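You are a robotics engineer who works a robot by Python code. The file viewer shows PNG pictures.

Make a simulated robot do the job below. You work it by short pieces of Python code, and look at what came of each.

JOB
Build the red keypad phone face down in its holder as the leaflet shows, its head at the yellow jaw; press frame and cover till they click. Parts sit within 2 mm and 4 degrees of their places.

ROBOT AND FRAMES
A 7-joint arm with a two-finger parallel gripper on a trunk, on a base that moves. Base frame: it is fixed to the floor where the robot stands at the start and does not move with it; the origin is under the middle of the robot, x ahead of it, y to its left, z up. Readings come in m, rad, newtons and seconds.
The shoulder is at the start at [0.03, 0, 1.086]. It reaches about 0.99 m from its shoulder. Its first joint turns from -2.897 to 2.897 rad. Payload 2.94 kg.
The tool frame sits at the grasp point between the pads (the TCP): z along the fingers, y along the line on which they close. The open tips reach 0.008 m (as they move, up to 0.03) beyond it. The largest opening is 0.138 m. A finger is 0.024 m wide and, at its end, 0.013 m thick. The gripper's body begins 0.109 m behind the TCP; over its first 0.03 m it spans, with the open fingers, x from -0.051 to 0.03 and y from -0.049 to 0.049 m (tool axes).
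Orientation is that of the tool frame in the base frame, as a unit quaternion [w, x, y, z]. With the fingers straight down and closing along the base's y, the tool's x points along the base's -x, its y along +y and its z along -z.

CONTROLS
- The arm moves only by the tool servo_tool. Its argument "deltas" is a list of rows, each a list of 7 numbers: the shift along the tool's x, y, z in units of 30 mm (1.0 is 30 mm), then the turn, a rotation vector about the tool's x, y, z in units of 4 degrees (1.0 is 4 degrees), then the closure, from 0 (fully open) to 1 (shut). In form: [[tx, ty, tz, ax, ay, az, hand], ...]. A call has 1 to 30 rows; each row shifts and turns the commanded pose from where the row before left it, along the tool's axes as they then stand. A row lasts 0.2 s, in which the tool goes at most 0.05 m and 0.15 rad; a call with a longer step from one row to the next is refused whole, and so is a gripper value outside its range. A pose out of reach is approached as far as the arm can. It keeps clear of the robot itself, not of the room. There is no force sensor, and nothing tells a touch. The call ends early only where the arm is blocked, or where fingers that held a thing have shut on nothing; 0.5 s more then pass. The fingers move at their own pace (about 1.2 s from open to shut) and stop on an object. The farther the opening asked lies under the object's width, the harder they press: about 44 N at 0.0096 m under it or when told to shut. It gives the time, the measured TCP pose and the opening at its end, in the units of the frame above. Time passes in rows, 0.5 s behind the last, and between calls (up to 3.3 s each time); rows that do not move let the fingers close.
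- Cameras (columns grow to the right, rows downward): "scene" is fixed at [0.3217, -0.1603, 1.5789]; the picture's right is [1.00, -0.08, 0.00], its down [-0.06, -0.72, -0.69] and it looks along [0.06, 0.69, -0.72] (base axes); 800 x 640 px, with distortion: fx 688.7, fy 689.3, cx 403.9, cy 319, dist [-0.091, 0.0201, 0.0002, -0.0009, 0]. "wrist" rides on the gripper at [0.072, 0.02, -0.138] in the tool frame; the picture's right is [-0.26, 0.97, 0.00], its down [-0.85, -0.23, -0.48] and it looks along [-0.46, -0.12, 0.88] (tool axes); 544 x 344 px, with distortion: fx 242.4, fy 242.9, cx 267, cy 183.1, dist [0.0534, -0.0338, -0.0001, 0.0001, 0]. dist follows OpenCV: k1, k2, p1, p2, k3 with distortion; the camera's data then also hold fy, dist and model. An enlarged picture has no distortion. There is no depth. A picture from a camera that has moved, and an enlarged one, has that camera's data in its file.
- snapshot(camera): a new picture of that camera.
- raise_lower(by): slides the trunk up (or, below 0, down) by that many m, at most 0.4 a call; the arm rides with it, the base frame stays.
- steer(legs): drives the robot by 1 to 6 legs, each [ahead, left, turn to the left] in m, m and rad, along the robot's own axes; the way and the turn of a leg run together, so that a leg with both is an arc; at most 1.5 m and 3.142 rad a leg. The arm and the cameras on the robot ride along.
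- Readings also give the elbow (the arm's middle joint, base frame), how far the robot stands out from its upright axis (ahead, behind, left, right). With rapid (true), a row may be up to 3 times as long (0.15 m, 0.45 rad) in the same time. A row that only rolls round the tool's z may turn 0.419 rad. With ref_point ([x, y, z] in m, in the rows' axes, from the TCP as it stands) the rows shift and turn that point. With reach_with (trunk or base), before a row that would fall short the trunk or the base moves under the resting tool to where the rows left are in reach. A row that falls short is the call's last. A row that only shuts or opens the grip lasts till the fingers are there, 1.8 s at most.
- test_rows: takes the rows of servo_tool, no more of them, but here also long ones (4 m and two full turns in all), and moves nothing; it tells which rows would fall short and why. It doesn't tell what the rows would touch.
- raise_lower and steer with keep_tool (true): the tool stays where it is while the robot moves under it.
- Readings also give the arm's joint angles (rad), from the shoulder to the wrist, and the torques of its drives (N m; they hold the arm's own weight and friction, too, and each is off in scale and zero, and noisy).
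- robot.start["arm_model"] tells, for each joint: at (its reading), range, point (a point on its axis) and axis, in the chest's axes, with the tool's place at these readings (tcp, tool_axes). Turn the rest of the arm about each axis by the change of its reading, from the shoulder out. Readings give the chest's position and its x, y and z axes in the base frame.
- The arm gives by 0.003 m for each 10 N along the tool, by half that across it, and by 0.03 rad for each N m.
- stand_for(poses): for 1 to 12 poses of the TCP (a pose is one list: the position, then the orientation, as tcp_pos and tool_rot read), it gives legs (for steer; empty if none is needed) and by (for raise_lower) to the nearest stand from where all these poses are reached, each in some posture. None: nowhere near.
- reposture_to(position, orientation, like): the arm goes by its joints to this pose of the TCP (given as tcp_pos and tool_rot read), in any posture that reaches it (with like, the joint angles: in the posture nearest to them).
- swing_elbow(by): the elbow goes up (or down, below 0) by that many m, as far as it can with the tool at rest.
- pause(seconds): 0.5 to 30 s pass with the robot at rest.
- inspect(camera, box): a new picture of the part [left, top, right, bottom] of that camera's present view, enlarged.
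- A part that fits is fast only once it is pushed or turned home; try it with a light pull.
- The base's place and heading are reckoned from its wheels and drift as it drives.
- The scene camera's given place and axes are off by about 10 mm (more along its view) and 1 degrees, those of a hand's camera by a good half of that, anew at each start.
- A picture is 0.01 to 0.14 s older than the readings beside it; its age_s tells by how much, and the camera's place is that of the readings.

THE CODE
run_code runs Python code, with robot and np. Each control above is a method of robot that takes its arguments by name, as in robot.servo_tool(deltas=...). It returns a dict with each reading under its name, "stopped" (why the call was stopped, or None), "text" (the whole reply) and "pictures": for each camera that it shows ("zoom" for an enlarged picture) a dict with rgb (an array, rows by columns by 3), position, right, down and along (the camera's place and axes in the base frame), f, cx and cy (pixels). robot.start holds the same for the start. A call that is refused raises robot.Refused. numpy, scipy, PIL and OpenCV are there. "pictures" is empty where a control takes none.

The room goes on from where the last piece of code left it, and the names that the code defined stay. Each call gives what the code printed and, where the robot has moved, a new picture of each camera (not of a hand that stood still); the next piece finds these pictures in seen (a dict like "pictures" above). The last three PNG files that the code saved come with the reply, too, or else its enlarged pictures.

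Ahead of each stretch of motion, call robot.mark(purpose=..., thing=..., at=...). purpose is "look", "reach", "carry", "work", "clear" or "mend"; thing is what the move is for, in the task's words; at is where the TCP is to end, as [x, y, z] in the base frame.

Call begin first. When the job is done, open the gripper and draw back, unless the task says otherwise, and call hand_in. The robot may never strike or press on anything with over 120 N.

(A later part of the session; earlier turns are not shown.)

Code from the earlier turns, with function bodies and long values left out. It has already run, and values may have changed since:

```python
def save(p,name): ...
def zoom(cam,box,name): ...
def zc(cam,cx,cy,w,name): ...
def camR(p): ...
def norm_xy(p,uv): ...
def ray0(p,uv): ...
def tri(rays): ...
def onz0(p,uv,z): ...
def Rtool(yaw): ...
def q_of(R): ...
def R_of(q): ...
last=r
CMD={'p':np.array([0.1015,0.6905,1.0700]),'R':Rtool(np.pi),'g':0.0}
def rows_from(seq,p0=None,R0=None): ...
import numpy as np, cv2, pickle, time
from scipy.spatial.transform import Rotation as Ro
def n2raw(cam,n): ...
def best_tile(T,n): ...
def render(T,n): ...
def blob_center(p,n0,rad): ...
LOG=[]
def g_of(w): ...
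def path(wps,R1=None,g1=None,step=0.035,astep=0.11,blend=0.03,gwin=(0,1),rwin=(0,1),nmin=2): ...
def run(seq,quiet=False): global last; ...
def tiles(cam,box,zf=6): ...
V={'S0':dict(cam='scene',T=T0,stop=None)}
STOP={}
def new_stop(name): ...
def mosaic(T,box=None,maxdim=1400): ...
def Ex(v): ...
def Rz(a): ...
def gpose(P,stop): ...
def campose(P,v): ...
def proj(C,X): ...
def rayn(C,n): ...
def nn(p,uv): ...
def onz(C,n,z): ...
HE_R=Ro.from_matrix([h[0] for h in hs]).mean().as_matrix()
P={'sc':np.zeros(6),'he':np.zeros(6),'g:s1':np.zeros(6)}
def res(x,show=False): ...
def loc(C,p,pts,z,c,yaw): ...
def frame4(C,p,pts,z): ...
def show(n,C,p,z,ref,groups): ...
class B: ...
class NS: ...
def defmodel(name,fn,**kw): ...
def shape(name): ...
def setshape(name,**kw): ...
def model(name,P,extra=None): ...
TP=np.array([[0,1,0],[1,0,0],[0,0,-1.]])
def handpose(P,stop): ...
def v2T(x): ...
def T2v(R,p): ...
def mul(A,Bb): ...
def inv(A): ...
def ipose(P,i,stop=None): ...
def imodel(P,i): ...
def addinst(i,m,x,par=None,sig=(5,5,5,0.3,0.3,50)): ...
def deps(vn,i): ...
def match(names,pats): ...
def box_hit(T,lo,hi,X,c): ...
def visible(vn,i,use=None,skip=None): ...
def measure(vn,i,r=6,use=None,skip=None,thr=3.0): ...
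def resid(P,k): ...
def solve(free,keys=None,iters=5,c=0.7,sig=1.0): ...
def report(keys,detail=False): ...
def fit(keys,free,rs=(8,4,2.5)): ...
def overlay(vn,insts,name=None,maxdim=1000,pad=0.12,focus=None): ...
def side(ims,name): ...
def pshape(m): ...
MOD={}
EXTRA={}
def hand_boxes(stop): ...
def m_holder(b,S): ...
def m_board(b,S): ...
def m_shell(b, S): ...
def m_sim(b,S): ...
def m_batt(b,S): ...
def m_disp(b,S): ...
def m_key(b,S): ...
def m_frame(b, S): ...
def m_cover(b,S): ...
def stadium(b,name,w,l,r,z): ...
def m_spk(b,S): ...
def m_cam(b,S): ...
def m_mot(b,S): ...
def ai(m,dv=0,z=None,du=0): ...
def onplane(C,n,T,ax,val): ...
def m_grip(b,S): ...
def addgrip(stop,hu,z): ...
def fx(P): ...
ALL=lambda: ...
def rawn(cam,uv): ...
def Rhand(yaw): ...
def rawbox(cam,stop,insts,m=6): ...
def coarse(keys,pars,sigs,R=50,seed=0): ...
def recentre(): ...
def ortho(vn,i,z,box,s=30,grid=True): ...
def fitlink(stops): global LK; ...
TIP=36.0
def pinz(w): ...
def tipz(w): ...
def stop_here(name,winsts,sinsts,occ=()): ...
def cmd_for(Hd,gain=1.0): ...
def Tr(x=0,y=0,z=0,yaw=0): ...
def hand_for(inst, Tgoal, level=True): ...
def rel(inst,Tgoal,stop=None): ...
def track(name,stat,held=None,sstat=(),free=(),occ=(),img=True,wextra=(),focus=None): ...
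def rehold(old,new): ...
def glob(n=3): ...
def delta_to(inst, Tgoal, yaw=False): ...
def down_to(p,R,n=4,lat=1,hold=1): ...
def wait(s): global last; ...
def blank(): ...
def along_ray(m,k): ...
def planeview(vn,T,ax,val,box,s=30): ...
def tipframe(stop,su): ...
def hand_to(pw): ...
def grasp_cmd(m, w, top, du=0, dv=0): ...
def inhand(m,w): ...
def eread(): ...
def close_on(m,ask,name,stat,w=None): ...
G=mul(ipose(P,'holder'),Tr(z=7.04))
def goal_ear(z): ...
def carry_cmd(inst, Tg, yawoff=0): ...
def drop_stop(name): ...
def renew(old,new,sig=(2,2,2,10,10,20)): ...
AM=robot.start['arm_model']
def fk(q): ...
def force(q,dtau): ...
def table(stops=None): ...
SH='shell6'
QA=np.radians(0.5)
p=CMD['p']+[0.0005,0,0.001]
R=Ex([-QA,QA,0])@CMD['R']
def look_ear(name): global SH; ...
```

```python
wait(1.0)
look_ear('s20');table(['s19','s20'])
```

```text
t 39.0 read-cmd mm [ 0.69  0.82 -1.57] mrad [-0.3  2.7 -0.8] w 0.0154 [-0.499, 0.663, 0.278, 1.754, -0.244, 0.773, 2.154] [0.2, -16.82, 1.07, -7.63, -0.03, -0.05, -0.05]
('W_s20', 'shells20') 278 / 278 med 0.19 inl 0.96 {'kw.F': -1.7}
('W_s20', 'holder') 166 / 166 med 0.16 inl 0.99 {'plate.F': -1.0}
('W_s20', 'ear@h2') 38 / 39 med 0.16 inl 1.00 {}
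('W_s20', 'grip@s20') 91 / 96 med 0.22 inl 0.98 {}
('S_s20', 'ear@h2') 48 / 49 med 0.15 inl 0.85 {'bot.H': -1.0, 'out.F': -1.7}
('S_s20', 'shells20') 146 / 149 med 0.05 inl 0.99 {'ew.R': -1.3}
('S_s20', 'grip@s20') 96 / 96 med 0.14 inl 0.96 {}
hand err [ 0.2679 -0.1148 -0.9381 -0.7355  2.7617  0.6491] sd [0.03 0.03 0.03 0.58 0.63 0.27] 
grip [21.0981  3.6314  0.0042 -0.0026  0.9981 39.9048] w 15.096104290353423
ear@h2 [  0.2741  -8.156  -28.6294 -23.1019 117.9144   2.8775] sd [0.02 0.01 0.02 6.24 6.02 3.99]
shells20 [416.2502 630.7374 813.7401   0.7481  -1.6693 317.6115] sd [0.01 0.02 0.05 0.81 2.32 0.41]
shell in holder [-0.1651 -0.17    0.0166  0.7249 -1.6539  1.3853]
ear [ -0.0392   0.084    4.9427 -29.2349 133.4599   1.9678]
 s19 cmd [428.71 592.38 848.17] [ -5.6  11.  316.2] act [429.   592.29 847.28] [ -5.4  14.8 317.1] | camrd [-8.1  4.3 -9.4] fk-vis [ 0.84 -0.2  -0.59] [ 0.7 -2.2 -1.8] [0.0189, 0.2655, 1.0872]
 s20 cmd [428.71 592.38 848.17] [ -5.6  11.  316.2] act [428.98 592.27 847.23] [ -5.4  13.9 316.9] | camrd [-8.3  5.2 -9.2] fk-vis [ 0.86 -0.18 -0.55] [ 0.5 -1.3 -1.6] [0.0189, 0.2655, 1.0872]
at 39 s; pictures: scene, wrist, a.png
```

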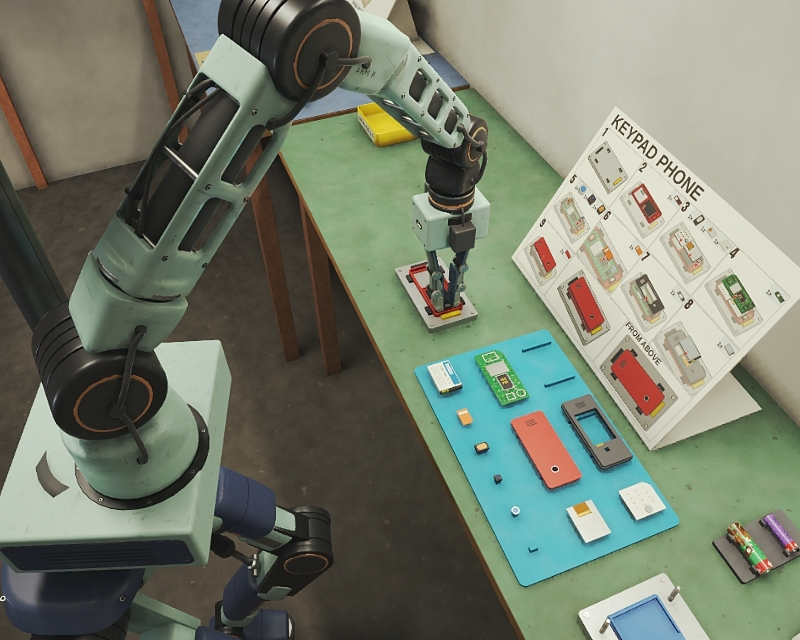

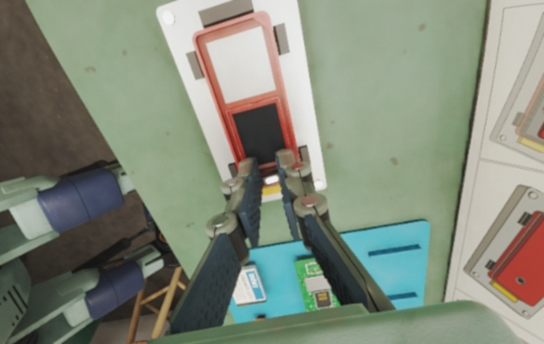

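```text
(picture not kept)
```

```python
import itertools
QJ=2*np.pi/4096
Q=np.array([l[1]['joint angles'] for l in LOG]+[robot.start['joint angles']])
for j in range(7):
    x=np.unique(Q[:,j]);z=np.exp(2j*np.pi*x/QJ).mean();print(j,round(abs(z),2),round(np.angle(z)/2/np.pi,2),end=' | ')
    st=np.linspace(0.0011,0.003,40000);zz=np.abs(np.exp(2j*np.pi*x[None]/st[:,None]).mean(1));print(st[zz.argmax()],zz.max())
print(np.array(AM['at'])/QJ)
def jac(q):
    p,R,ax,pt=fk(q);return np.vstack([np.cross(ax,p+[0,0,0.005]-pt).T,ax.T])*1000
for a,b in [('s8','s9'),('s9','s10'),('s16','s18'),('s18','s20'),('s11','s16'),('s7','s8'),('s4','s6')]:
    qa,qb=[np.array(STOP[s]['rd']['joint angles']) for s in (a,b)];J=jac((qa+qb)/2)*QJ
    (Ra,pa),(Rb,pb)=gpose(P,a),gpose(P,b);d=np.r_[pb-pa,Ro.from_matrix(Rb@Ra.T).as_rotvec()*1000]
    n0=np.round((qb-qa)/QJ);N=n0+np.array(list(itertools.product((-1,0,1),repeat=7)))
    E=(N@J.T-d);c=((E/[.05,.05,.08,1,1,.5])**2).sum(1)+(((N-(qb-qa)/QJ)/0.5)**2).sum(1);k=c.argmin()
    print(a,b,((qb-qa)/QJ).round(1),'res0',(J@n0-d).round(2),'best',N[k],E[k].round(2))
```

```text
0 0.23 -0.05 | 0.0017456361409035226 0.7178796861646798
1 0.6 0.12 | 0.002338545963649091 0.611166549023042
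2 0.18 -0.48 | 0.002343011075276882 0.6761212072186595
3 0.43 0.29 | 0.0011035625890647267 0.7296904887929261
4 0.27 0.09 | 0.0017449236230905772 0.6768576932142061
5 0.15 -0.14 | 0.0020732518312957826 0.6268820185724175
6 0.13 0.3 | 0.0027259656491412285 0.6803442256582041
[-490.7232  136.6445  517.9139 1165.9924 -103.9909  788.2498 1038.4485]
s8 s9 [ 0.   3.9 -1.3  0.   0.  -3.9  0. ] res0 [ 0.05 -0.37 -0.53  0.78 -0.74 -1.22] best [-1.  3. -1.  0. -1. -3.  1.] [ 0.1  -0.04  0.15 -0.57 -0.63  0.03]
s9 s10 [-1.3  3.3  0.  -5.9  0.   8.5  0. ] res0 [ 0.66  0.03  0.28  0.29 -0.82  0.13] best [-1.  3.  0. -5. -1.  8.  1.] [-0.15 -0.04 -0.08 -0.35  0.71 -0.01]
s16 s18 [-2.   0.   0.   0.   1.3  0.   2.6] res0 [-0.42  0.13 -0.02  0.26  0.29 -2.6 ] best [-2.  0.  0.  0.  0.  0.  2.] [-0.2  -0.05 -0.02 -0.39 -0.53  0.06]
s18 s20 [ 0.   4.6  0.  -9.1  1.3 12.4 -3.3] res0 [ 0.21 -0.21 -0.46 -0.69 -0.02  1.35] best [ 0.  4.  0. -8.  2. 11. -3.] [-0.06  0.   -0.1   0.9  -0.36  0.48]
s11 s16 [-1.3  4.6 -2.   1.3 -1.3 -6.5  0. ] res0 [-0.07  0.77 -0.09  6.21 -0.28  0.32] best [-1.  5. -3.  1.  0. -6. -1.] [-0.05 -0.03 -0.19  4.85  1.05 -0.48]
s7 s8 [ -3.3   7.8  -3.3   5.9  -3.3 -12.4   2. ] res0 [-1.07  0.69 -0.39 -1.41  4.03  2.63] best [ -3.   8.  -4.   5.  -2. -13.   2.] [-0.02 -0.01 -0.08 -1.54  1.23 -0.07]
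s4 s6 [-3.3  5.9 -3.3  0.7 -0.7 -7.8  2. ] res0 [ 0.08 -0.23  0.11  0.79 -0.85 -0.66] best [-3.  6. -3.  1.  0. -8.  1.] [-0.16 -0.07  0.11  1.4   0.05 -0.21]
at 39 s; pictures: none, as the robot has not moved
```

```python
QJ=np.radians(0.1)
print([round(abs(np.exp(2j*np.pi*np.unique(Q[:,j])/QJ).mean()),2) for j in range(7)])
def pair(a,b):
    qa,qb=[np.round(np.array(STOP[s]['rd']['joint angles'])/QJ) for s in (a,b)];J=jac((qa+qb)/2*QJ)*QJ
    (Ra,pa),(Rb,pb)=gpose(P,a),gpose(P,b);d=np.r_[pb-pa,Ro.from_matrix(Rb@Ra.T).as_rotvec()*1000]
    n0=qb-qa;print(a,b,n0,'dcmd',((STOP[b]['p']-STOP[a]['p'])*1000).round(2),'dact',d.round(2),'res0',(J@n0-d).round(2))
for a,b in [('s8','s9'),('s9','s10'),('s16','s18'),('s18','s20'),('s11','s16'),('s7','s8'),('s4','s6'),('s2','s3')]: pair(a,b)
for s in STOP:
    if s in('s12','s17'): continue
    rd=STOP[s]['rd'];Rg,pg=gpose(P,s);pf,Rf,_,_=fk(np.round(np.array(rd['joint angles'])/QJ)*QJ);Rf=Rf@np.array(AM['tool_axes']).T
    p=V['W_'+s]['T'][0];Rc=camR(p)@HE_R.T;pc=p['position']*1000-Rc@[72.4,20,-138]
    print(s,'act',pg.round(2),'read-act',(np.array(rd['tcp_pos'])*1000-pg).round(2),'fk-act',(Rz(-0.0011)@pf*1000+np.array(rd['chest position'])*1000-pg).round(2),'cam-act',(pc-pg).round(2),rd['chest axes'][2])
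```

```text
[np.float64(0.7), np.float64(0.54), np.float64(0.65), np.float64(0.55), np.float64(0.68), np.float64(0.45), np.float64(0.61)]
s8 s9 [ 0.  3. -1.  0.  0. -3.  0.] dcmd [ 0.06 -0.41 -1.57] dact [ 0.03  0.04 -2.23  0.29  0.67 -0.1 ] res0 [-0.01 -0.54 -0.14  0.41 -0.66 -1.39]
s9 s10 [-1.  3.  0. -5.  0.  7.  0.] dcmd [0. 0. 0.] dact [-0.09  0.08 -0.19  0.05  8.41  0.5 ] res0 [ 0.29  0.23 -0.11  0.57  0.19  0.38]
s16 s18 [-2.  0.  0.  0.  1.  0.  2.] dcmd [-0.28  0.62  0.  ] dact [-0.8   1.21  0.02  0.38  0.53 -0.06] res0 [-0.59  0.31 -0.02  0.35  0.4  -1.22]
s18 s20 [ 0.  4.  0. -8.  1. 11. -3.] dcmd [0.5 0.  1. ] dact [ 0.5  -0.23  0.27 -7.75  8.81 -0.15] res0 [ 0.26 -0.23 -0.08 -0.79 -0.13  1.8 ]
s11 s16 [-1.  4. -2.  1. -1. -6.  0.] dcmd [-0.3  -0.39 -3.86] dact [ 0.38 -0.72 -4.27 -4.73 -0.21  0.16] res0 [ 0.04  0.6   0.16  5.88 -0.81  0.38]
s7 s8 [ -3.   7.  -3.   5.  -3. -11.   2.] dcmd [-1.56 -0.22 -8.94] dact [-1.65  0.15 -7.36  1.39 -0.95 -0.46] res0 [-0.62  0.49 -0.27 -2.22  2.84  2.76]
s4 s6 [-3.  5. -3.  1. -1. -7.  2.] dcmd [-0.59  0.53 -6.16] dact [-0.39  0.91 -5.49  0.17  0.19  0.03] res0 [ 0.12 -0.3   0.26  0.44 -1.42 -0.75]
s2 s3 [ -6.  20. -10.   2.  -4. -27.   8.] dcmd [  2.68  -0.87 -20.67] dact [  3.02  -0.21 -20.71   0.01  -9.84  -8.38] res0 [ 0.06 -0.46 -0.62 -0.63  1.6  -2.63]
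s1 act [429.83 630.65 959.75] read-act [ 0.97  0.95 -0.85] fk-act [ 2.12 -1.09 -0.65] cam-act [1.15 2.78 0.57] [0.0001, 0.0001, 1.0]
s2 act [566.66 469.61 862.1 ] read-act [ 0.14  0.99 -1.2 ] fk-act [ 0.51 -1.24 -0.68] cam-act [-0.12  1.09 -0.14] [0.0, 0.0, 1.0]
s3 act [569.69 469.4  841.38] read-act [ 0.41  0.6  -0.98] fk-act [ 0.52 -1.7  -1.3 ] cam-act [-0.67  1.54  1.11] [0.0, 0.0, 1.0]
s4 act [416.59 631.05 848.81] read-act [ 1.11  1.95 -1.71] fk-act [ 0.8  -1.07 -0.51] cam-act [0.1  1.07 0.13] [0.0001, 0.0001, 1.0]
s5 act [416.2  631.98 843.8 ] read-act [ 0.3   1.42 -0.3 ] fk-act [ 0.91 -1.48 -0.74] cam-act [-0.67  1.08  0.16] [0.0, 0.0, 1.0]
s6 act [416.19 631.96 843.32] read-act [0.31 1.34 0.08] fk-act [ 0.92 -1.46 -0.26] cam-act [-0.66  1.1   0.54] [0.0, 0.0, 1.0]
s7 act [491.74 190.3  849.48] read-act [-0.44  0.7  -1.38] fk-act [-0.42 -2.24 -0.01] cam-act [-1.05 -0.38 -0.21] [0.0, 0.0, 1.0]
s8 act [490.08 190.45 842.12] read-act [ 0.22 -0.15 -0.82] fk-act [-0.95 -1.75 -0.28] cam-act [-1.57  2.46  0.81] [0.0, 0.0, 1.0]
s9 act [490.11 190.49 839.89] read-act [-0.51  0.11  0.21] fk-act [-1.06 -2.28 -0.43] cam-act [0.07 1.02 0.14] [0.0, 0.0, 1.0]
s10 act [490.02 190.57 839.69] read-act [-0.52  0.03  0.31] fk-act [-0.71 -2.05 -0.54] cam-act [-0.59  1.11  0.77] [0.0, 0.0, 1.0]
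s11 act [428.9  592.01 851.21] read-act [ 0.4   1.29 -0.31] fk-act [ 1.35 -1.14  0.13] cam-act [-0.36  1.78 -0.21] [0.0, 0.0002, 1.0]
s13 act [429.8  592.25 846.83] read-act [ 0.2   0.55 -0.43] fk-act [ 0.5  -0.77 -0.41] cam-act [-0.88  1.9  -0.43] [-0.0002, -0.0001, 1.0]
s14 act [429.79 591.88 846.75] read-act [ 0.21  0.52 -0.35] fk-act [ 0.61 -1.16 -0.37] cam-act [-1.12  1.17 -0.29] [-0.0002, 0.0, 1.0]
s15 act [429.76 591.71 846.74] read-act [ 0.14  0.59 -0.34] fk-act [ 0.64 -0.99 -0.35] cam-act [-1.11  1.22 -0.26] [-0.0002, 0.0, 1.0]
s16 act [429.28 591.29 846.95] read-act [-0.88  0.91 -0.25] fk-act [ 1.29 -0.74  0.19] cam-act [0.26 1.99 0.26] [0.0, 0.0, 1.0]
s18 act [428.48 592.5  846.97] read-act [ 0.52  1.   -0.67] fk-act [ 0.8  -0.42  0.27] cam-act [0.2  1.07 0.2 ] [0.0, 0.0, 1.0]
s19 act [429.   592.29 847.28] read-act [ 0.4   0.91 -0.68] fk-act [ 0.99 -0.72  0.15] cam-act [-0.4   1.63 -0.17] [0.0, 0.0, 1.0]
s20 act [428.98 592.27 847.23] read-act [ 0.42  0.93 -0.63] fk-act [ 1.01 -0.7   0.19] cam-act [-0.28  1.66 -0.13] [0.0, 0.0, 1.0]
at 39 s; pictures: none, as the robot has not moved
```

```python
r=run(down_to(CMD['p'],Ex([0,-QA,0])@CMD['R'],1,1,hold=4))
look_ear('s21');table(['s18','s20','s21']);pair('s20','s21')
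```

```text
t 40.1 stopped None cmd [428.7139 592.3836 848.1701] read-cmd mm [ 0.69  0.82 -1.57] mrad [-3.3  3.8  0.4] w 0.0154
 q [-0.504, 0.66, 0.274, 1.761, -0.25, 0.764, 2.162] tau [0.3, -16.79, 1.11, -7.79, -0.05, -0.09, -0.04] chest [0.0189, 0.2655, 1.0872]
('W_s21', 'shells21') 278 / 278 med 0.18 inl 0.95 {'kw.F': -1.5}
('W_s21', 'holder') 166 / 166 med 0.17 inl 0.99 {'plate.F': -1.0}
('W_s21', 'ear@h2') 38 / 39 med 0.15 inl 1.00 {}
('W_s21', 'grip@s21') 92 / 96 med 0.23 inl 0.98 {}
('S_s21', 'ear@h2') 48 / 49 med 0.13 inl 0.85 {'bot.H': -0.9, 'out.F': -1.8}
('S_s21', 'shells21') 148 / 148 med 0.05 inl 1.00 {}
('S_s21', 'grip@s21') 96 / 96 med 0.16 inl 0.96 {}
hand err [ 0.1432 -0.1165 -0.9052 -1.0431  2.7536  0.7686] sd [0.03 0.03 0.03 0.58 0.64 0.26] 
grip [21.1014  3.6276 -0.0014  0.0009  0.9976 39.8861] w 15.10279758721127
ear@h2 [  0.2737  -8.1589 -28.6316 -22.3861 118.1691   2.6743] sd [0.02 0.01 0.02 5.85 5.67 3.79]
shells21 [416.2506 630.7317 813.7278   0.6191  -1.8032 317.3575] sd [0.01 0.02 0.05 0.8  2.34 0.41]
shell in holder [-0.1665 -0.1756  0.0043  0.5959 -1.7877  1.1312]
ear [  0.0916   0.0372   5.0043 -31.4338 125.6454   1.8412]
 s18 cmd [428.21 592.38 847.17] [ -0.    0.  316.2] act [428.48 592.5  846.97] [ -0.8   3.1 317. ] | camrd [-9.9  2.5 -6.9] fk-vis [-0.26 -0.56 -1.23] [-0.6  1.2 -2.7] [0.0189, 0.2655, 1.0872]
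 s20 cmd [428.71 592.38 848.17] [ -5.6  11.  316.2] act [428.98 592.27 847.23] [ -5.4  13.9 316.9] | camrd [-8.3  5.2 -9.2] fk-vis [ 0.86 -0.18 -0.55] [ 0.5 -1.3 -1.6] [0.0189, 0.2655, 1.0872]
 s21 cmd [428.71 592.38 848.17] [ -8.3   2.7 316.2] act [428.86 592.27 847.26] [ -8.4   5.7 317. ] | camrd [-9.1  3.3 -8.7] fk-vis [-0.02  0.14 -1.25] [0.1 0.4 0.1] [0.0189, 0.2655, 1.0872]
s20 s21 [-3. -2. -2.  4. -3. -5.  5.] dcmd [0. 0. 0.] dact [-0.12 -0.    0.03 -0.3  -8.73  0.13] res0 [-0.33  0.06 -0.35  0.11  1.5  -1.39]
at 40 s; pictures: scene, wrist, a.png
```

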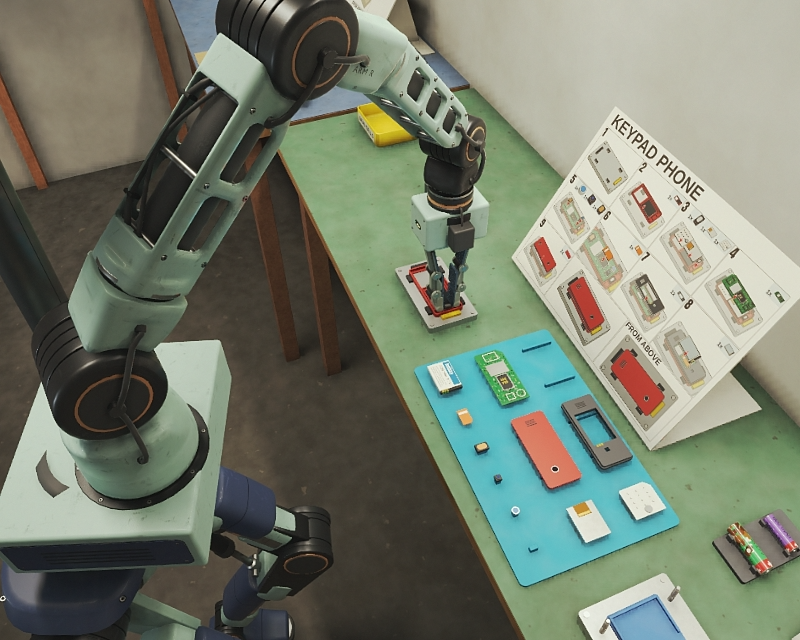

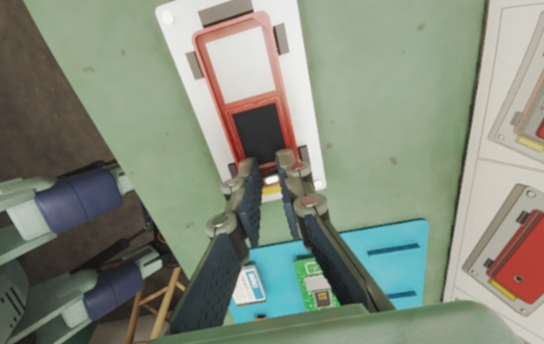

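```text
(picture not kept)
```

```python
R=Ex([0,-QA,0])@CMD['R']
r=run(down_to(CMD['p'],R,1,1,hold=3)+[(CMD['p'],R,g_of(0.0182))]*2)
def place_inst(name,m,Tg,sig=(2,2,2,100,100,100)):
    addinst(name,m,T2v(*Tg),sig=sig)
place_inst('ear2','ear',goal_ear(-1.3))
new='shell7';renew(SH,new);SH=new
ks=track('s22',[SH,'holder','ear2'],None,sstat=[SH,'ear2'],free=[SH,'ear2'],occ=[SH,'ear2'],focus=['ear2'])
print('shell in holder',rel(SH,G));print('ear',rel('ear2',goal_ear(0)))
z=zc('scene',447,303,60,'b.png')
```

```text
t 41.4 stopped None cmd [428.7139 592.3836 848.1701] read-cmd mm [ 0.59  0.92 -1.47] mrad [-2.   4.1 -0.8] w 0.0187
 q [-0.511, 0.654, 0.269, 1.768, -0.257, 0.756, 2.171] tau [0.16, -16.9, 0.91, -7.6, -0.04, -0.08, -0.05] chest [0.0189, 0.2655, 1.0872]
('W_s22', 'shell7') 313 / 314 med 0.19 inl 0.96 {'kw.F': -1.6}
('W_s22', 'holder') 168 / 168 med 0.13 inl 1.00 {'plate.F': -0.9}
('W_s22', 'ear2') 51 / 61 med 0.08 inl 1.00 {}
('W_s22', 'grip@s22') 92 / 96 med 0.24 inl 0.99 {}
('S_s22', 'shell7') 141 / 141 med 0.07 inl 1.00 {}
('S_s22', 'ear2') 62 / 62 med 0.10 inl 0.90 {'out.R': 1.6}
('S_s22', 'grip@s22') 96 / 96 med 0.13 inl 0.96 {}
hand err [ 0.0554 -0.042  -0.8778 -2.3612  3.2021  0.7918] sd [0.03 0.03 0.03 0.57 0.64 0.26] 
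grip [23.089   3.2773  0.0088 -0.0027  1.015  39.8799] w 19.077919826915426
shell7 [416.2629 630.7456 813.7702   0.2308  -0.6779 317.3906] sd [0.01 0.02 0.04 0.8  2.23 0.41]
ear2 [431.0702 584.2314 812.4949  -6.2774   7.2407 327.6275] sd [ 0.03  0.03  0.05 14.46 12.98  9.58]
shell in holder [-0.1505 -0.1662  0.0466  0.2075 -0.6625  1.1644]
ear [-0.4497  0.0995 -1.2637 -6.5012  7.9209 10.2382]
at 41 s; pictures: scene, wrist, a.png, b.png
```

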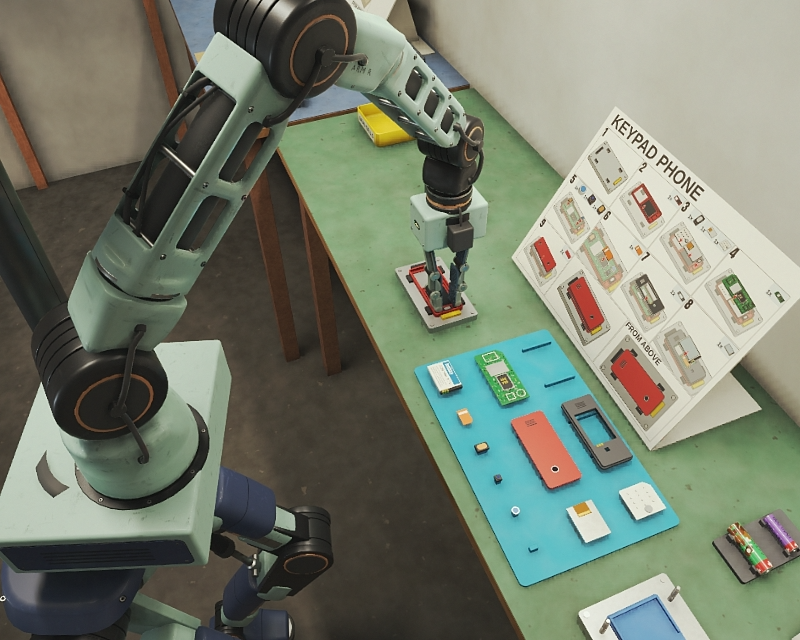

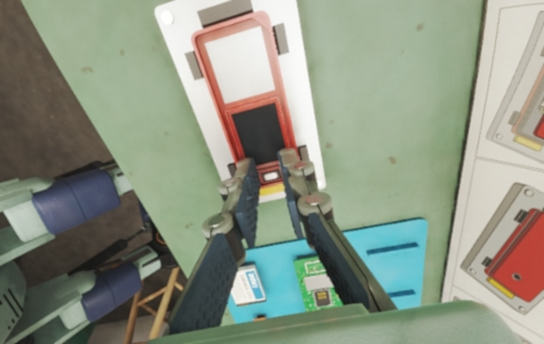

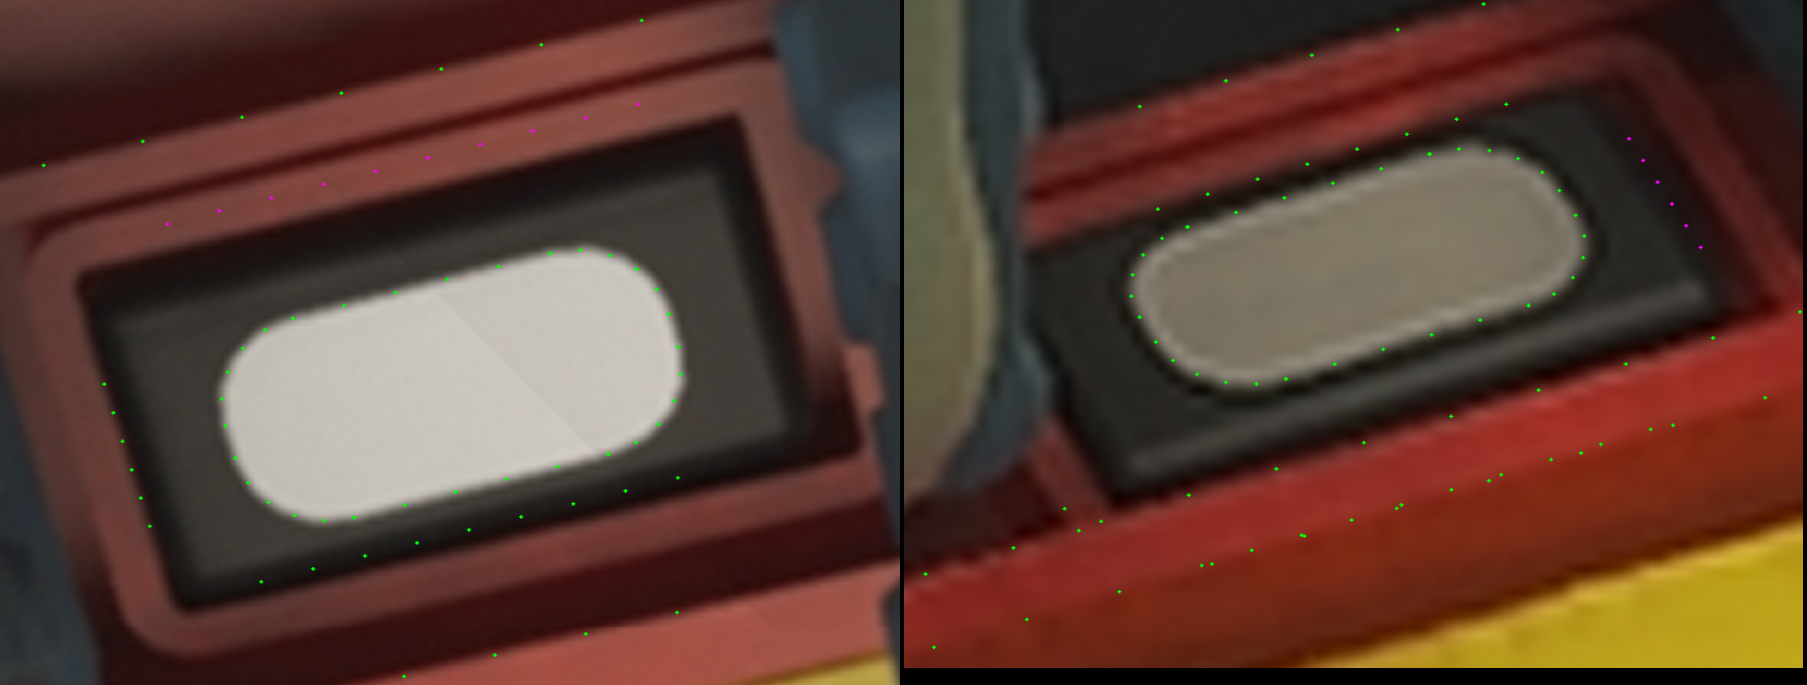

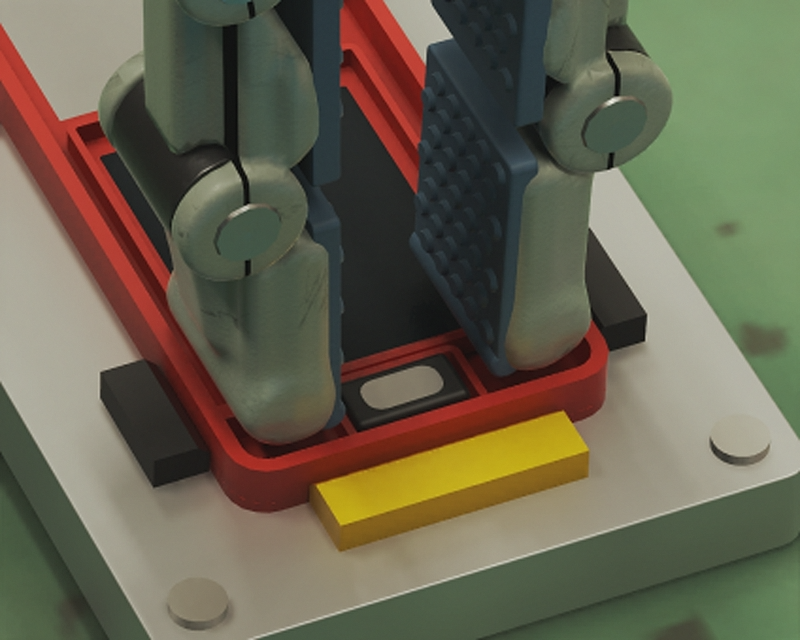

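```python
glob();G=mul(ipose(P,'holder'),Tr(z=7.04))
def go_pick(m,thing,w,wopen,top,dv=0,du=0,yawoff=0,bias=(0,0,0),up=0.04):
    Hd=mul(mul(Tr(*P['p:'+m][:3],yaw=(P['p:'+m][5] if m not in('mot',) else 292)*1e-3+yawoff),Tr(-du,-dv,tipz(w)-top)),Tr())
    p=(Hd[1]-bias)/1000;R=Hd[0]@TP
    robot.mark(purpose='reach',thing=thing,at=[float(x) for x in p])
    a=CMD['p']+[0,0,up];L=np.linalg.norm(a-p)+up+0.03
    seq=path([a,p+[0,0,0.04],p],R,g_of(wopen/1000),step=0.035,blend=0.022,gwin=(0.03/L,1),rwin=(0.02/L,1-0.03/L));seq+=[seq[-1]]*min(3,30-len(seq))
    print(len(seq));return run(seq)
r=go_pick('disp','display',35.6,44,1.5,bias=(0.3,0.6,-0.1))
ks=track('s23',['disp','key'],None,wextra=['mot','cover'],img=False);print(inhand('disp',35.6));blank()
```

```text
sc [  0.2681 -15.1307   4.8457   4.7411  11.601   17.059 ] he [ 4.6808 -2.0069 -1.7342 -6.1764  6.3856 -7.0327] sim 25.101 shell 114.128 1.2s
25
t 46.5 stopped None cmd [565.0122 208.7023 840.7513] read-cmd mm [1.79 0.7  0.75] mrad [ 0.8 -5.6  3.4] w 0.0436
 q [0.262, 0.695, 0.206, 1.698, -0.192, 0.764, 1.316] tau [0.25, -18.02, 0.85, -7.69, -0.03, -0.11, -0.06] chest [0.0198, 0.2666, 1.0857]
('W_s23', 'disp') 128 / 128 med 0.14 inl 1.00 {}
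('W_s23', 'key') 88 / 88 med 0.18 inl 1.00 {}
('W_s23', 'mot') none
('W_s23', 'cover') none
('W_s23', 'grip@s23') 96 / 96 med 0.22 inl 0.96 {}
('S_s23', 'grip@s23') 72 / 96 med 0.13 inl 0.96 {}
hand err [ 0.928   0.0522  0.9202 -1.9505 -3.3219  2.4062] sd [0.03 0.02 0.05 0.78 0.68 0.36] 
grip [35.7024  2.3034  0.0023 -0.018   1.015  40.0149] w 44.30482009648447
[-0.5301  0.7993  0.4832  2.7818  2.6765 -2.406 ]
at 47 s; pictures: scene, wrist, a.png
```

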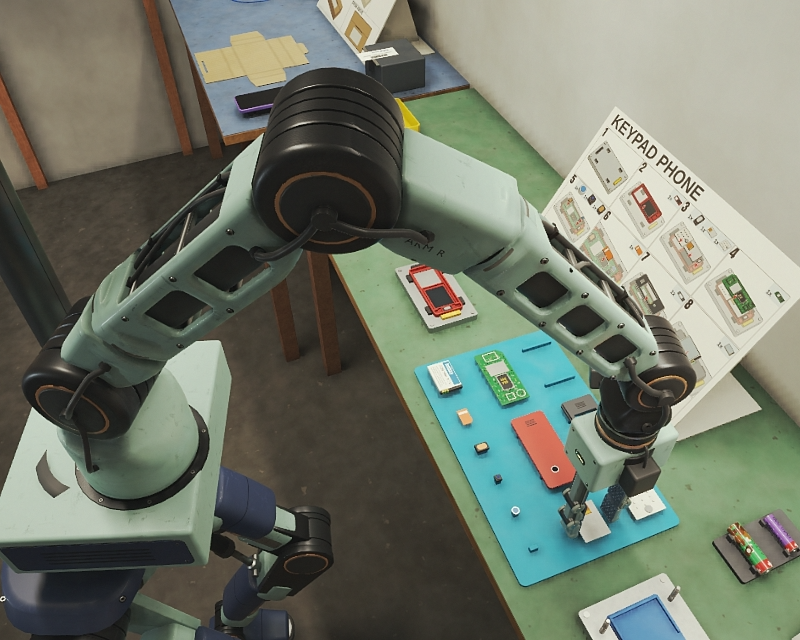

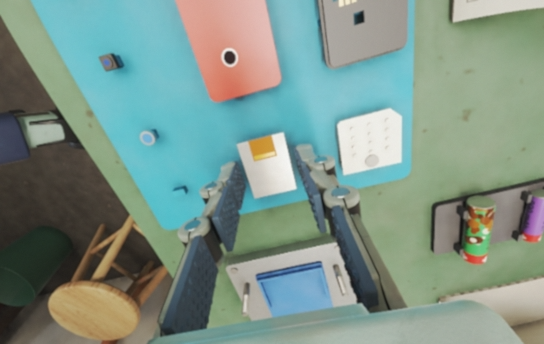

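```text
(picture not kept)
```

```python
il=MOD['shell']['keys'].index('l');EXTRA['scale']=(lambda P:np.array([(P['s:shell'][il]-113.88)/0.001]),['s:shell'])
glob(5);G=mul(ipose(P,'holder'),Tr(z=7.04));print(inhand('disp',35.6),P['g:s23'])
def sink_close(m,w,top,ask,name,stat,dv=None,gain=0.8,sink=True):
    x=inhand(m,w);seq=[]
    if sink:
        p=grasp_cmd(m,w,top,0,x[1] if dv is None else dv);p=CMD['p']+(p-CMD['p'])*gain;print((p-CMD['p'])*1000)
        seq=down_to(p,CMD['R'],1,1,hold=3);x[2]=top
        if dv is not None: x[1]=dv
    else: p=CMD['p']
    run(seq+[(p,CMD['R'],g_of(ask/1000))]*2)
    x[2]-=tipz(w);x[0]=0;x[5]=np.round(x[5]/1570.8)*1570.8
    addinst(m+'@h',m,x,par='hand',sig=(2,2,2,60,60,20 if m!='mot' else .01))
    ks=track(name,stat,m+'@h',focus=[m+'@h']);print('in hand',inhand(m+'@h',w));print('moved',rel(m+'@h',ipose(P,m)));return ks
ks=sink_close('disp',35.6,1.5,32.3,'s24',['key']);pair('s23','s24')
```

```text
sc [  0.3251 -13.6915   3.1642   4.7628  11.5717  16.7917] he [ 4.5164 -2.0395 -1.3335 -6.1819  6.3605 -6.9646] sim 25.049 shell 113.88 2.1s
[-0.5326  0.7872  0.4431  2.4723  2.6178 -2.0738] [ 0.5929  0.6234  0.9362 -1.6372 -3.195   2.0708]
[-0.4053 -0.1242 -0.8466]
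t 48.0 stopped None cmd [564.6069 208.578  839.9047] read-cmd mm [1.29 0.92 0.4 ] mrad [ 0.8 -5.6  3.4] w 0.0359
 q [0.26, 0.695, 0.204, 1.702, -0.192, 0.761, 1.316] tau [0.26, -17.5, 0.72, -7.85, -0.01, -0.08, -0.04] chest [0.0198, 0.2666, 1.0857]
('W_s24', 'key') 98 / 98 med 0.12 inl 1.00 {}
('W_s24', 'disp@h') 118 / 118 med 0.07 inl 1.00 {}
('W_s24', 'grip@s24') 96 / 96 med 0.23 inl 0.98 {}
('S_s24', 'disp@h') 48 / 48 med 0.21 inl 1.00 {}
('S_s24', 'grip@s24') 73 / 96 med 0.19 inl 0.96 {}
hand err [-0.0429  0.9069  0.7653 -0.1265 -3.7271  1.683 ] sd [0.04 0.03 0.1  1.06 0.74 0.62] 
grip [31.5326  2.25    0.0045 -0.0138  0.9889 39.8929] w 35.96520873560945
disp@h [  0.0403   0.2967 -31.8142   4.0364  25.7723   0.658 ] sd [0.02 0.04 0.09 2.39 3.84 1.14]
in hand [ 0.0403  0.2967  1.8094  4.0364 25.7723  0.658 ]
moved [-0.3515  0.0059  0.352   2.8511 22.2164  2.3359]
s23 s24 [-1.  0. -1.  2.  0. -2.  0.] dcmd [-0.41 -0.12 -0.85] dact [-1.04  0.16 -1.02  1.51 -0.53 -0.38] res0 [ 0.22  0.12  0.01 -2.11  0.77  1.25]
at 48 s; pictures: scene, wrist, a.png
```

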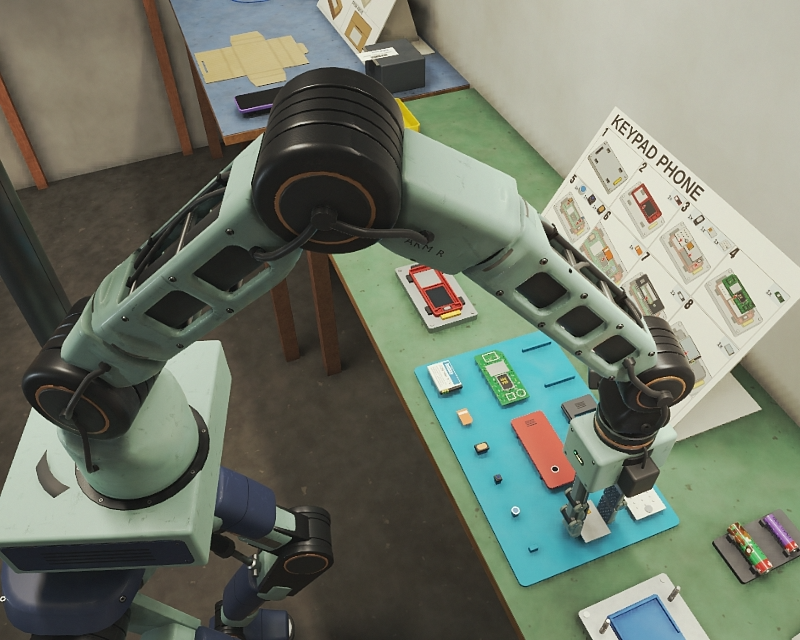

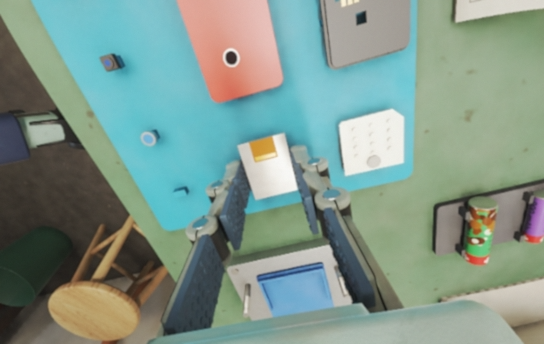

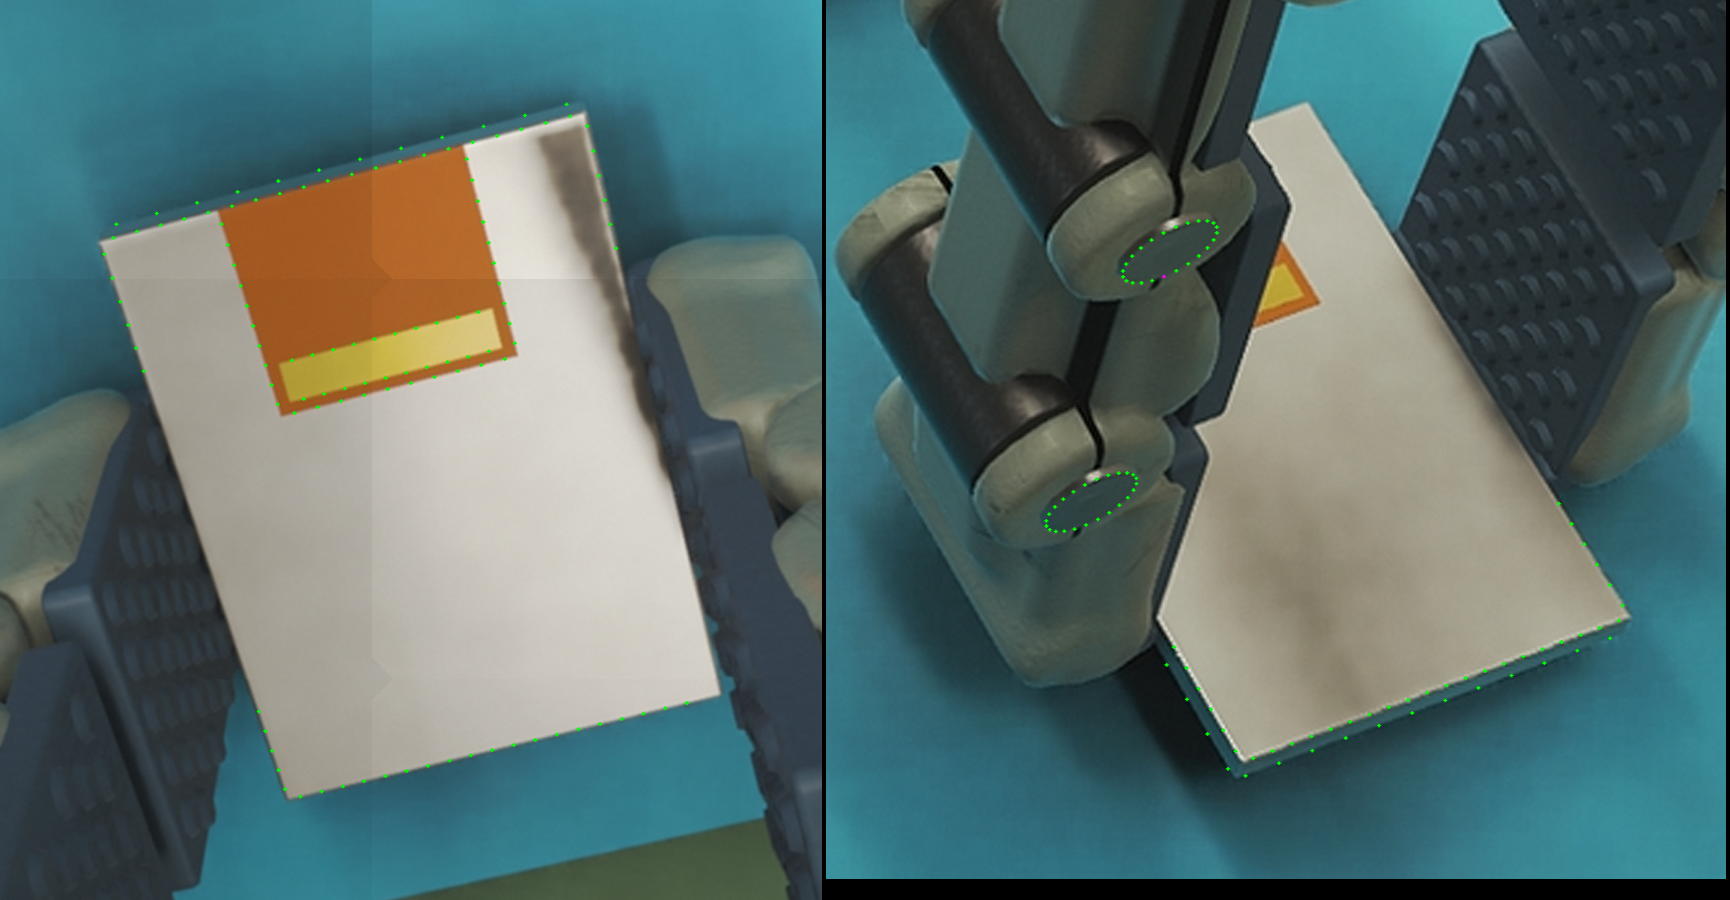

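```python
NS_=[24]
def nm(): NS_[0]+=1;return 's%d'%NS_[0]
def go_place(inst,thing,Tg,yawoff=0,bias=(0,0,0),up=0.04):
    p,R=carry_cmd(inst,Tg,yawoff);p=p-np.array(bias)/1000
    robot.mark(purpose='carry',thing=thing,at=[float(x) for x in p])
    a=CMD['p']+[0,0,up];L=np.linalg.norm(a-p)+up+0.03
    seq=path([a,p+[0,0,0.032],p],R,step=0.035 if L>0.35 else 0.028,blend=0.02,rwin=(0.02/L,1-0.025/L));seq+=[seq[-1]]*min(4,30-len(seq))
    print(len(seq));return run(seq)
PLACED=['ear2']
def look(held,goal,img=False,more=()):
    global SH
    name=nm();new='shell'+name;renew(SH,new,(1,1,.3,1,1,10));SH=new
    track(name,[SH,'holder'],held,sstat=[SH],free=[SH],occ=[SH]+PLACED,img=img)
    print('shell in holder',rel(SH,G));print('REL',rel(held,goal(0)),'tip0 over rim',round(T2v(*mul(inv(ipose(P,SH)),handpose(P,name)))[2]+P['p:grip@'+name][1]-TIP,2))
    table([name])
    if not img: blank()
def goal_disp(z): return mul(ipose(P,SH),Tr(0,shape('shell')['dv'],z))
HB=np.mean([P['g:'+s][:3] for s in ('s4','s6','s11','s16','s18','s21')],0);print(HB)
r=go_place('disp@h','display',goal_disp(1.81+3.2),bias=HB)
addinst('disp@h2','disp',P['p:disp@h'],par='hand',sig=(2,2,2,60,60,10))
look('disp@h2',goal_disp,img=True)
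```

```text
[ 0.0736 -0.2609 -0.1087]
26
t 53.3 stopped None cmd [421.3406 614.4716 850.5535] read-cmd mm [ 0.86  1.03 -1.75] mrad [ 4.4 -0.7  1.9] w 0.0359
 q [-0.536, 0.668, 0.284, 1.735, -0.25, 0.771, 2.196] tau [0.18, -17.26, 1.21, -7.75, -0.01, -0.09, -0.06] chest [0.0198, 0.2666, 1.0853]
('W_s25', 'shells25') 153 / 153 med 0.14 inl 1.00 {}
('W_s25', 'holder') 199 / 199 med 0.13 inl 1.00 {}
('W_s25', 'disp@h2') 118 / 118 med 0.19 inl 0.98 {}
('W_s25', 'grip@s25') 90 / 96 med 0.27 inl 0.97 {}
('S_s25', 'disp@h2') 98 / 98 med 0.40 inl 0.96 {'bot.H': 1.0, 'out.F': 0.8}
('S_s25', 'shells25') 149 / 151 med 0.08 inl 1.00 {'scr.H': -0.8}
('S_s25', 'grip@s25') 95 / 96 med 0.15 inl 0.97 {}
hand err [ 0.8942 -0.1581 -0.9296  3.6577 -0.7123  2.7737] sd [0.03 0.03 0.03 0.6  0.62 0.28] 
grip [31.5407  2.2067 -0.0076  0.0054  0.9804 39.9087] w 35.98132163190651
disp@h2 [  0.0137   0.2692 -31.8934   3.6436  23.0034   0.4367] sd [0.03 0.02 0.05 1.85 3.99 1.3 ]
shells25 [416.1107 630.6685 813.6468   0.7477  -1.1146 316.717 ] sd [0.02 0.02 0.04 0.65 0.91 0.55]
shell in holder [-0.1229 -0.1309  0.0397  0.6307 -1.0136  1.5101]
REL [ 0.8013 -0.1017  4.0967  6.1507 22.2995  2.7818] tip0 over rim 2.2
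 s25 cmd [421.34 614.47 850.55] [ -0.   -0.  316.3] act [422.23 614.31 849.62] [  3.3  -1.8 319. ] | camrd [-8.5  1.7 -8.1] fk-vis [ 0.7  -1.02 -0.06] [-0.9 -1.1 -3.8] [0.0198, 0.2666, 1.0853]
at 53 s; pictures: scene, wrist, a.png
```

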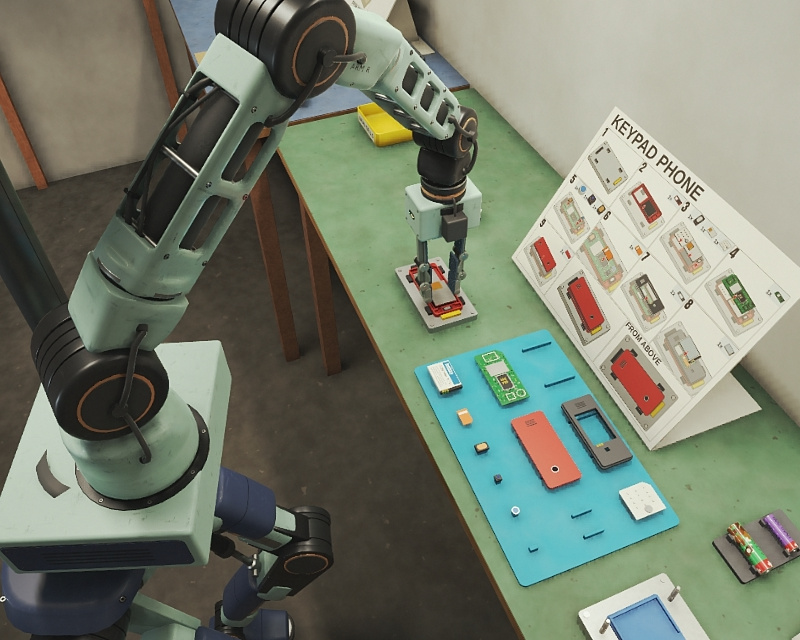

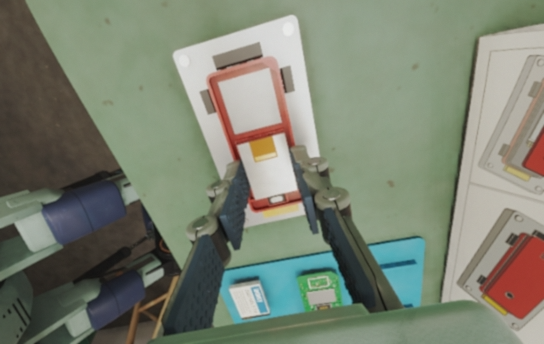

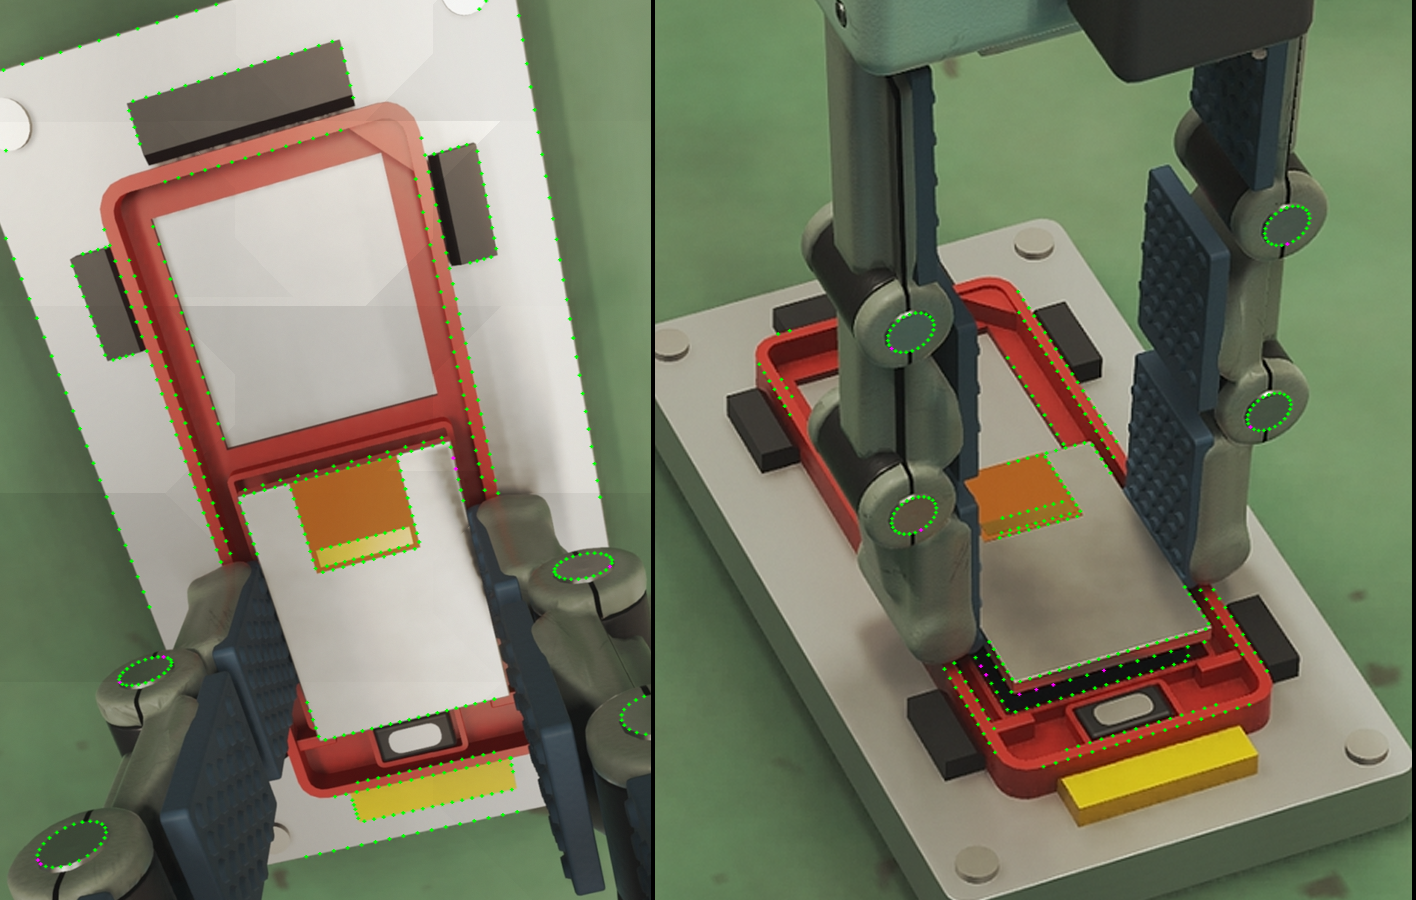

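```python
def nudge(d=(0,0,0),a=(0,0,0),hold=4):
    return run(down_to(CMD['p']+np.array(d)/1000,Ex(np.array(a)*QA)@CMD['R'],1,1,hold=hold))
r=nudge((-0.8,0,0))
look('disp@h2',goal_disp);pair('s25','s26')
```

```text
t 54.4 stopped None cmd [420.5406 614.4716 850.5535] read-cmd mm [ 0.06  0.63 -0.95] mrad [ 4.4 -0.7  1.9] w 0.0359
 q [-0.536, 0.665, 0.284, 1.74, -0.25, 0.768, 2.196] tau [0.23, -16.97, 1.08, -7.97, -0.02, -0.09, -0.05] chest [0.0198, 0.2666, 1.0853]
('W_s26', 'shells26') 181 / 181 med 0.15 inl 0.97 {'scr.F': -1.2}
('W_s26', 'holder') 199 / 199 med 0.11 inl 1.00 {}
('W_s26', 'disp@h2') 118 / 118 med 0.11 inl 0.97 {'out.R': -0.8}
('W_s26', 'grip@s26') 85 / 96 med 0.22 inl 0.96 {}
('S_s26', 'disp@h2') 98 / 98 med 0.30 inl 0.94 {'bot.H': 1.0}
('S_s26', 'shells26') 142 / 143 med 0.07 inl 0.99 {'scr.H': -0.8}
('S_s26', 'grip@s26') 96 / 96 med 0.12 inl 0.96 {}
hand err [ 0.5284 -1.1128 -0.96    4.7433 -2.2845  2.4662] sd [0.03 0.03 0.03 0.58 0.62 0.28] 
grip [31.5225  2.2313 -0.0018 -0.0036  0.998  39.9088] w 35.945000942438874
disp@h2 [  0.0163   0.2591 -31.9029   3.0257  24.0074  -0.0877] sd [0.02 0.01 0.03 1.29 2.81 0.9 ]
shells26 [416.0658 630.6325 813.5854   0.5549  -0.9842 316.0062] sd [0.02 0.02 0.04 0.66 0.92 0.51]
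shell in holder [-0.1767 -0.1512 -0.0217  0.4379 -0.8833  0.7993]
REL [-0.4769 -0.6194  4.1169  6.267  21.3422  2.6737] tip0 over rim 2.25
 s26 cmd [420.54 614.47 850.55] [ -0.   -0.  316.3] act [421.07 613.36 849.59] [  3.8  -3.7 318.7] | camrd [-10.5   4.   -6.8] fk-vis [ 0.86 -0.63 -0.47] [-1.9  0.7 -2.7] [0.0198, 0.2666, 1.0853]
s25 s26 [ 0. -2.  0.  3.  0. -2.  0.] dcmd [-0.8  0.   0. ] dact [-1.17 -0.95 -0.03  1.09 -1.57 -0.31] res0 [ 0.37  0.51  0.4  -0.04  0.25  1.22]
at 54 s; pictures: scene, wrist, a.png
```

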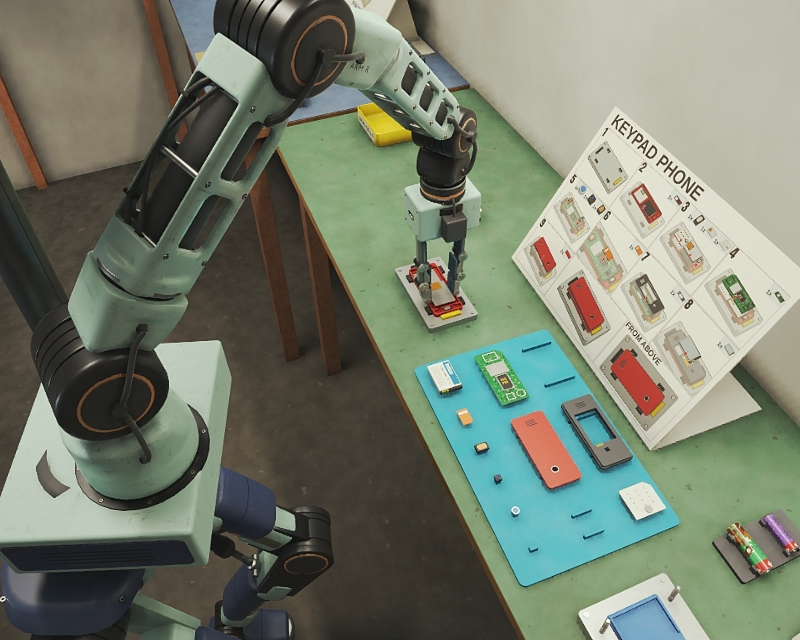

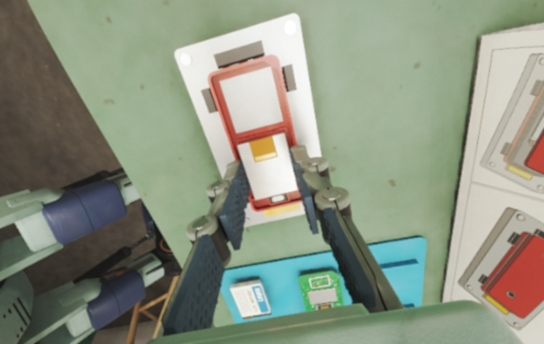

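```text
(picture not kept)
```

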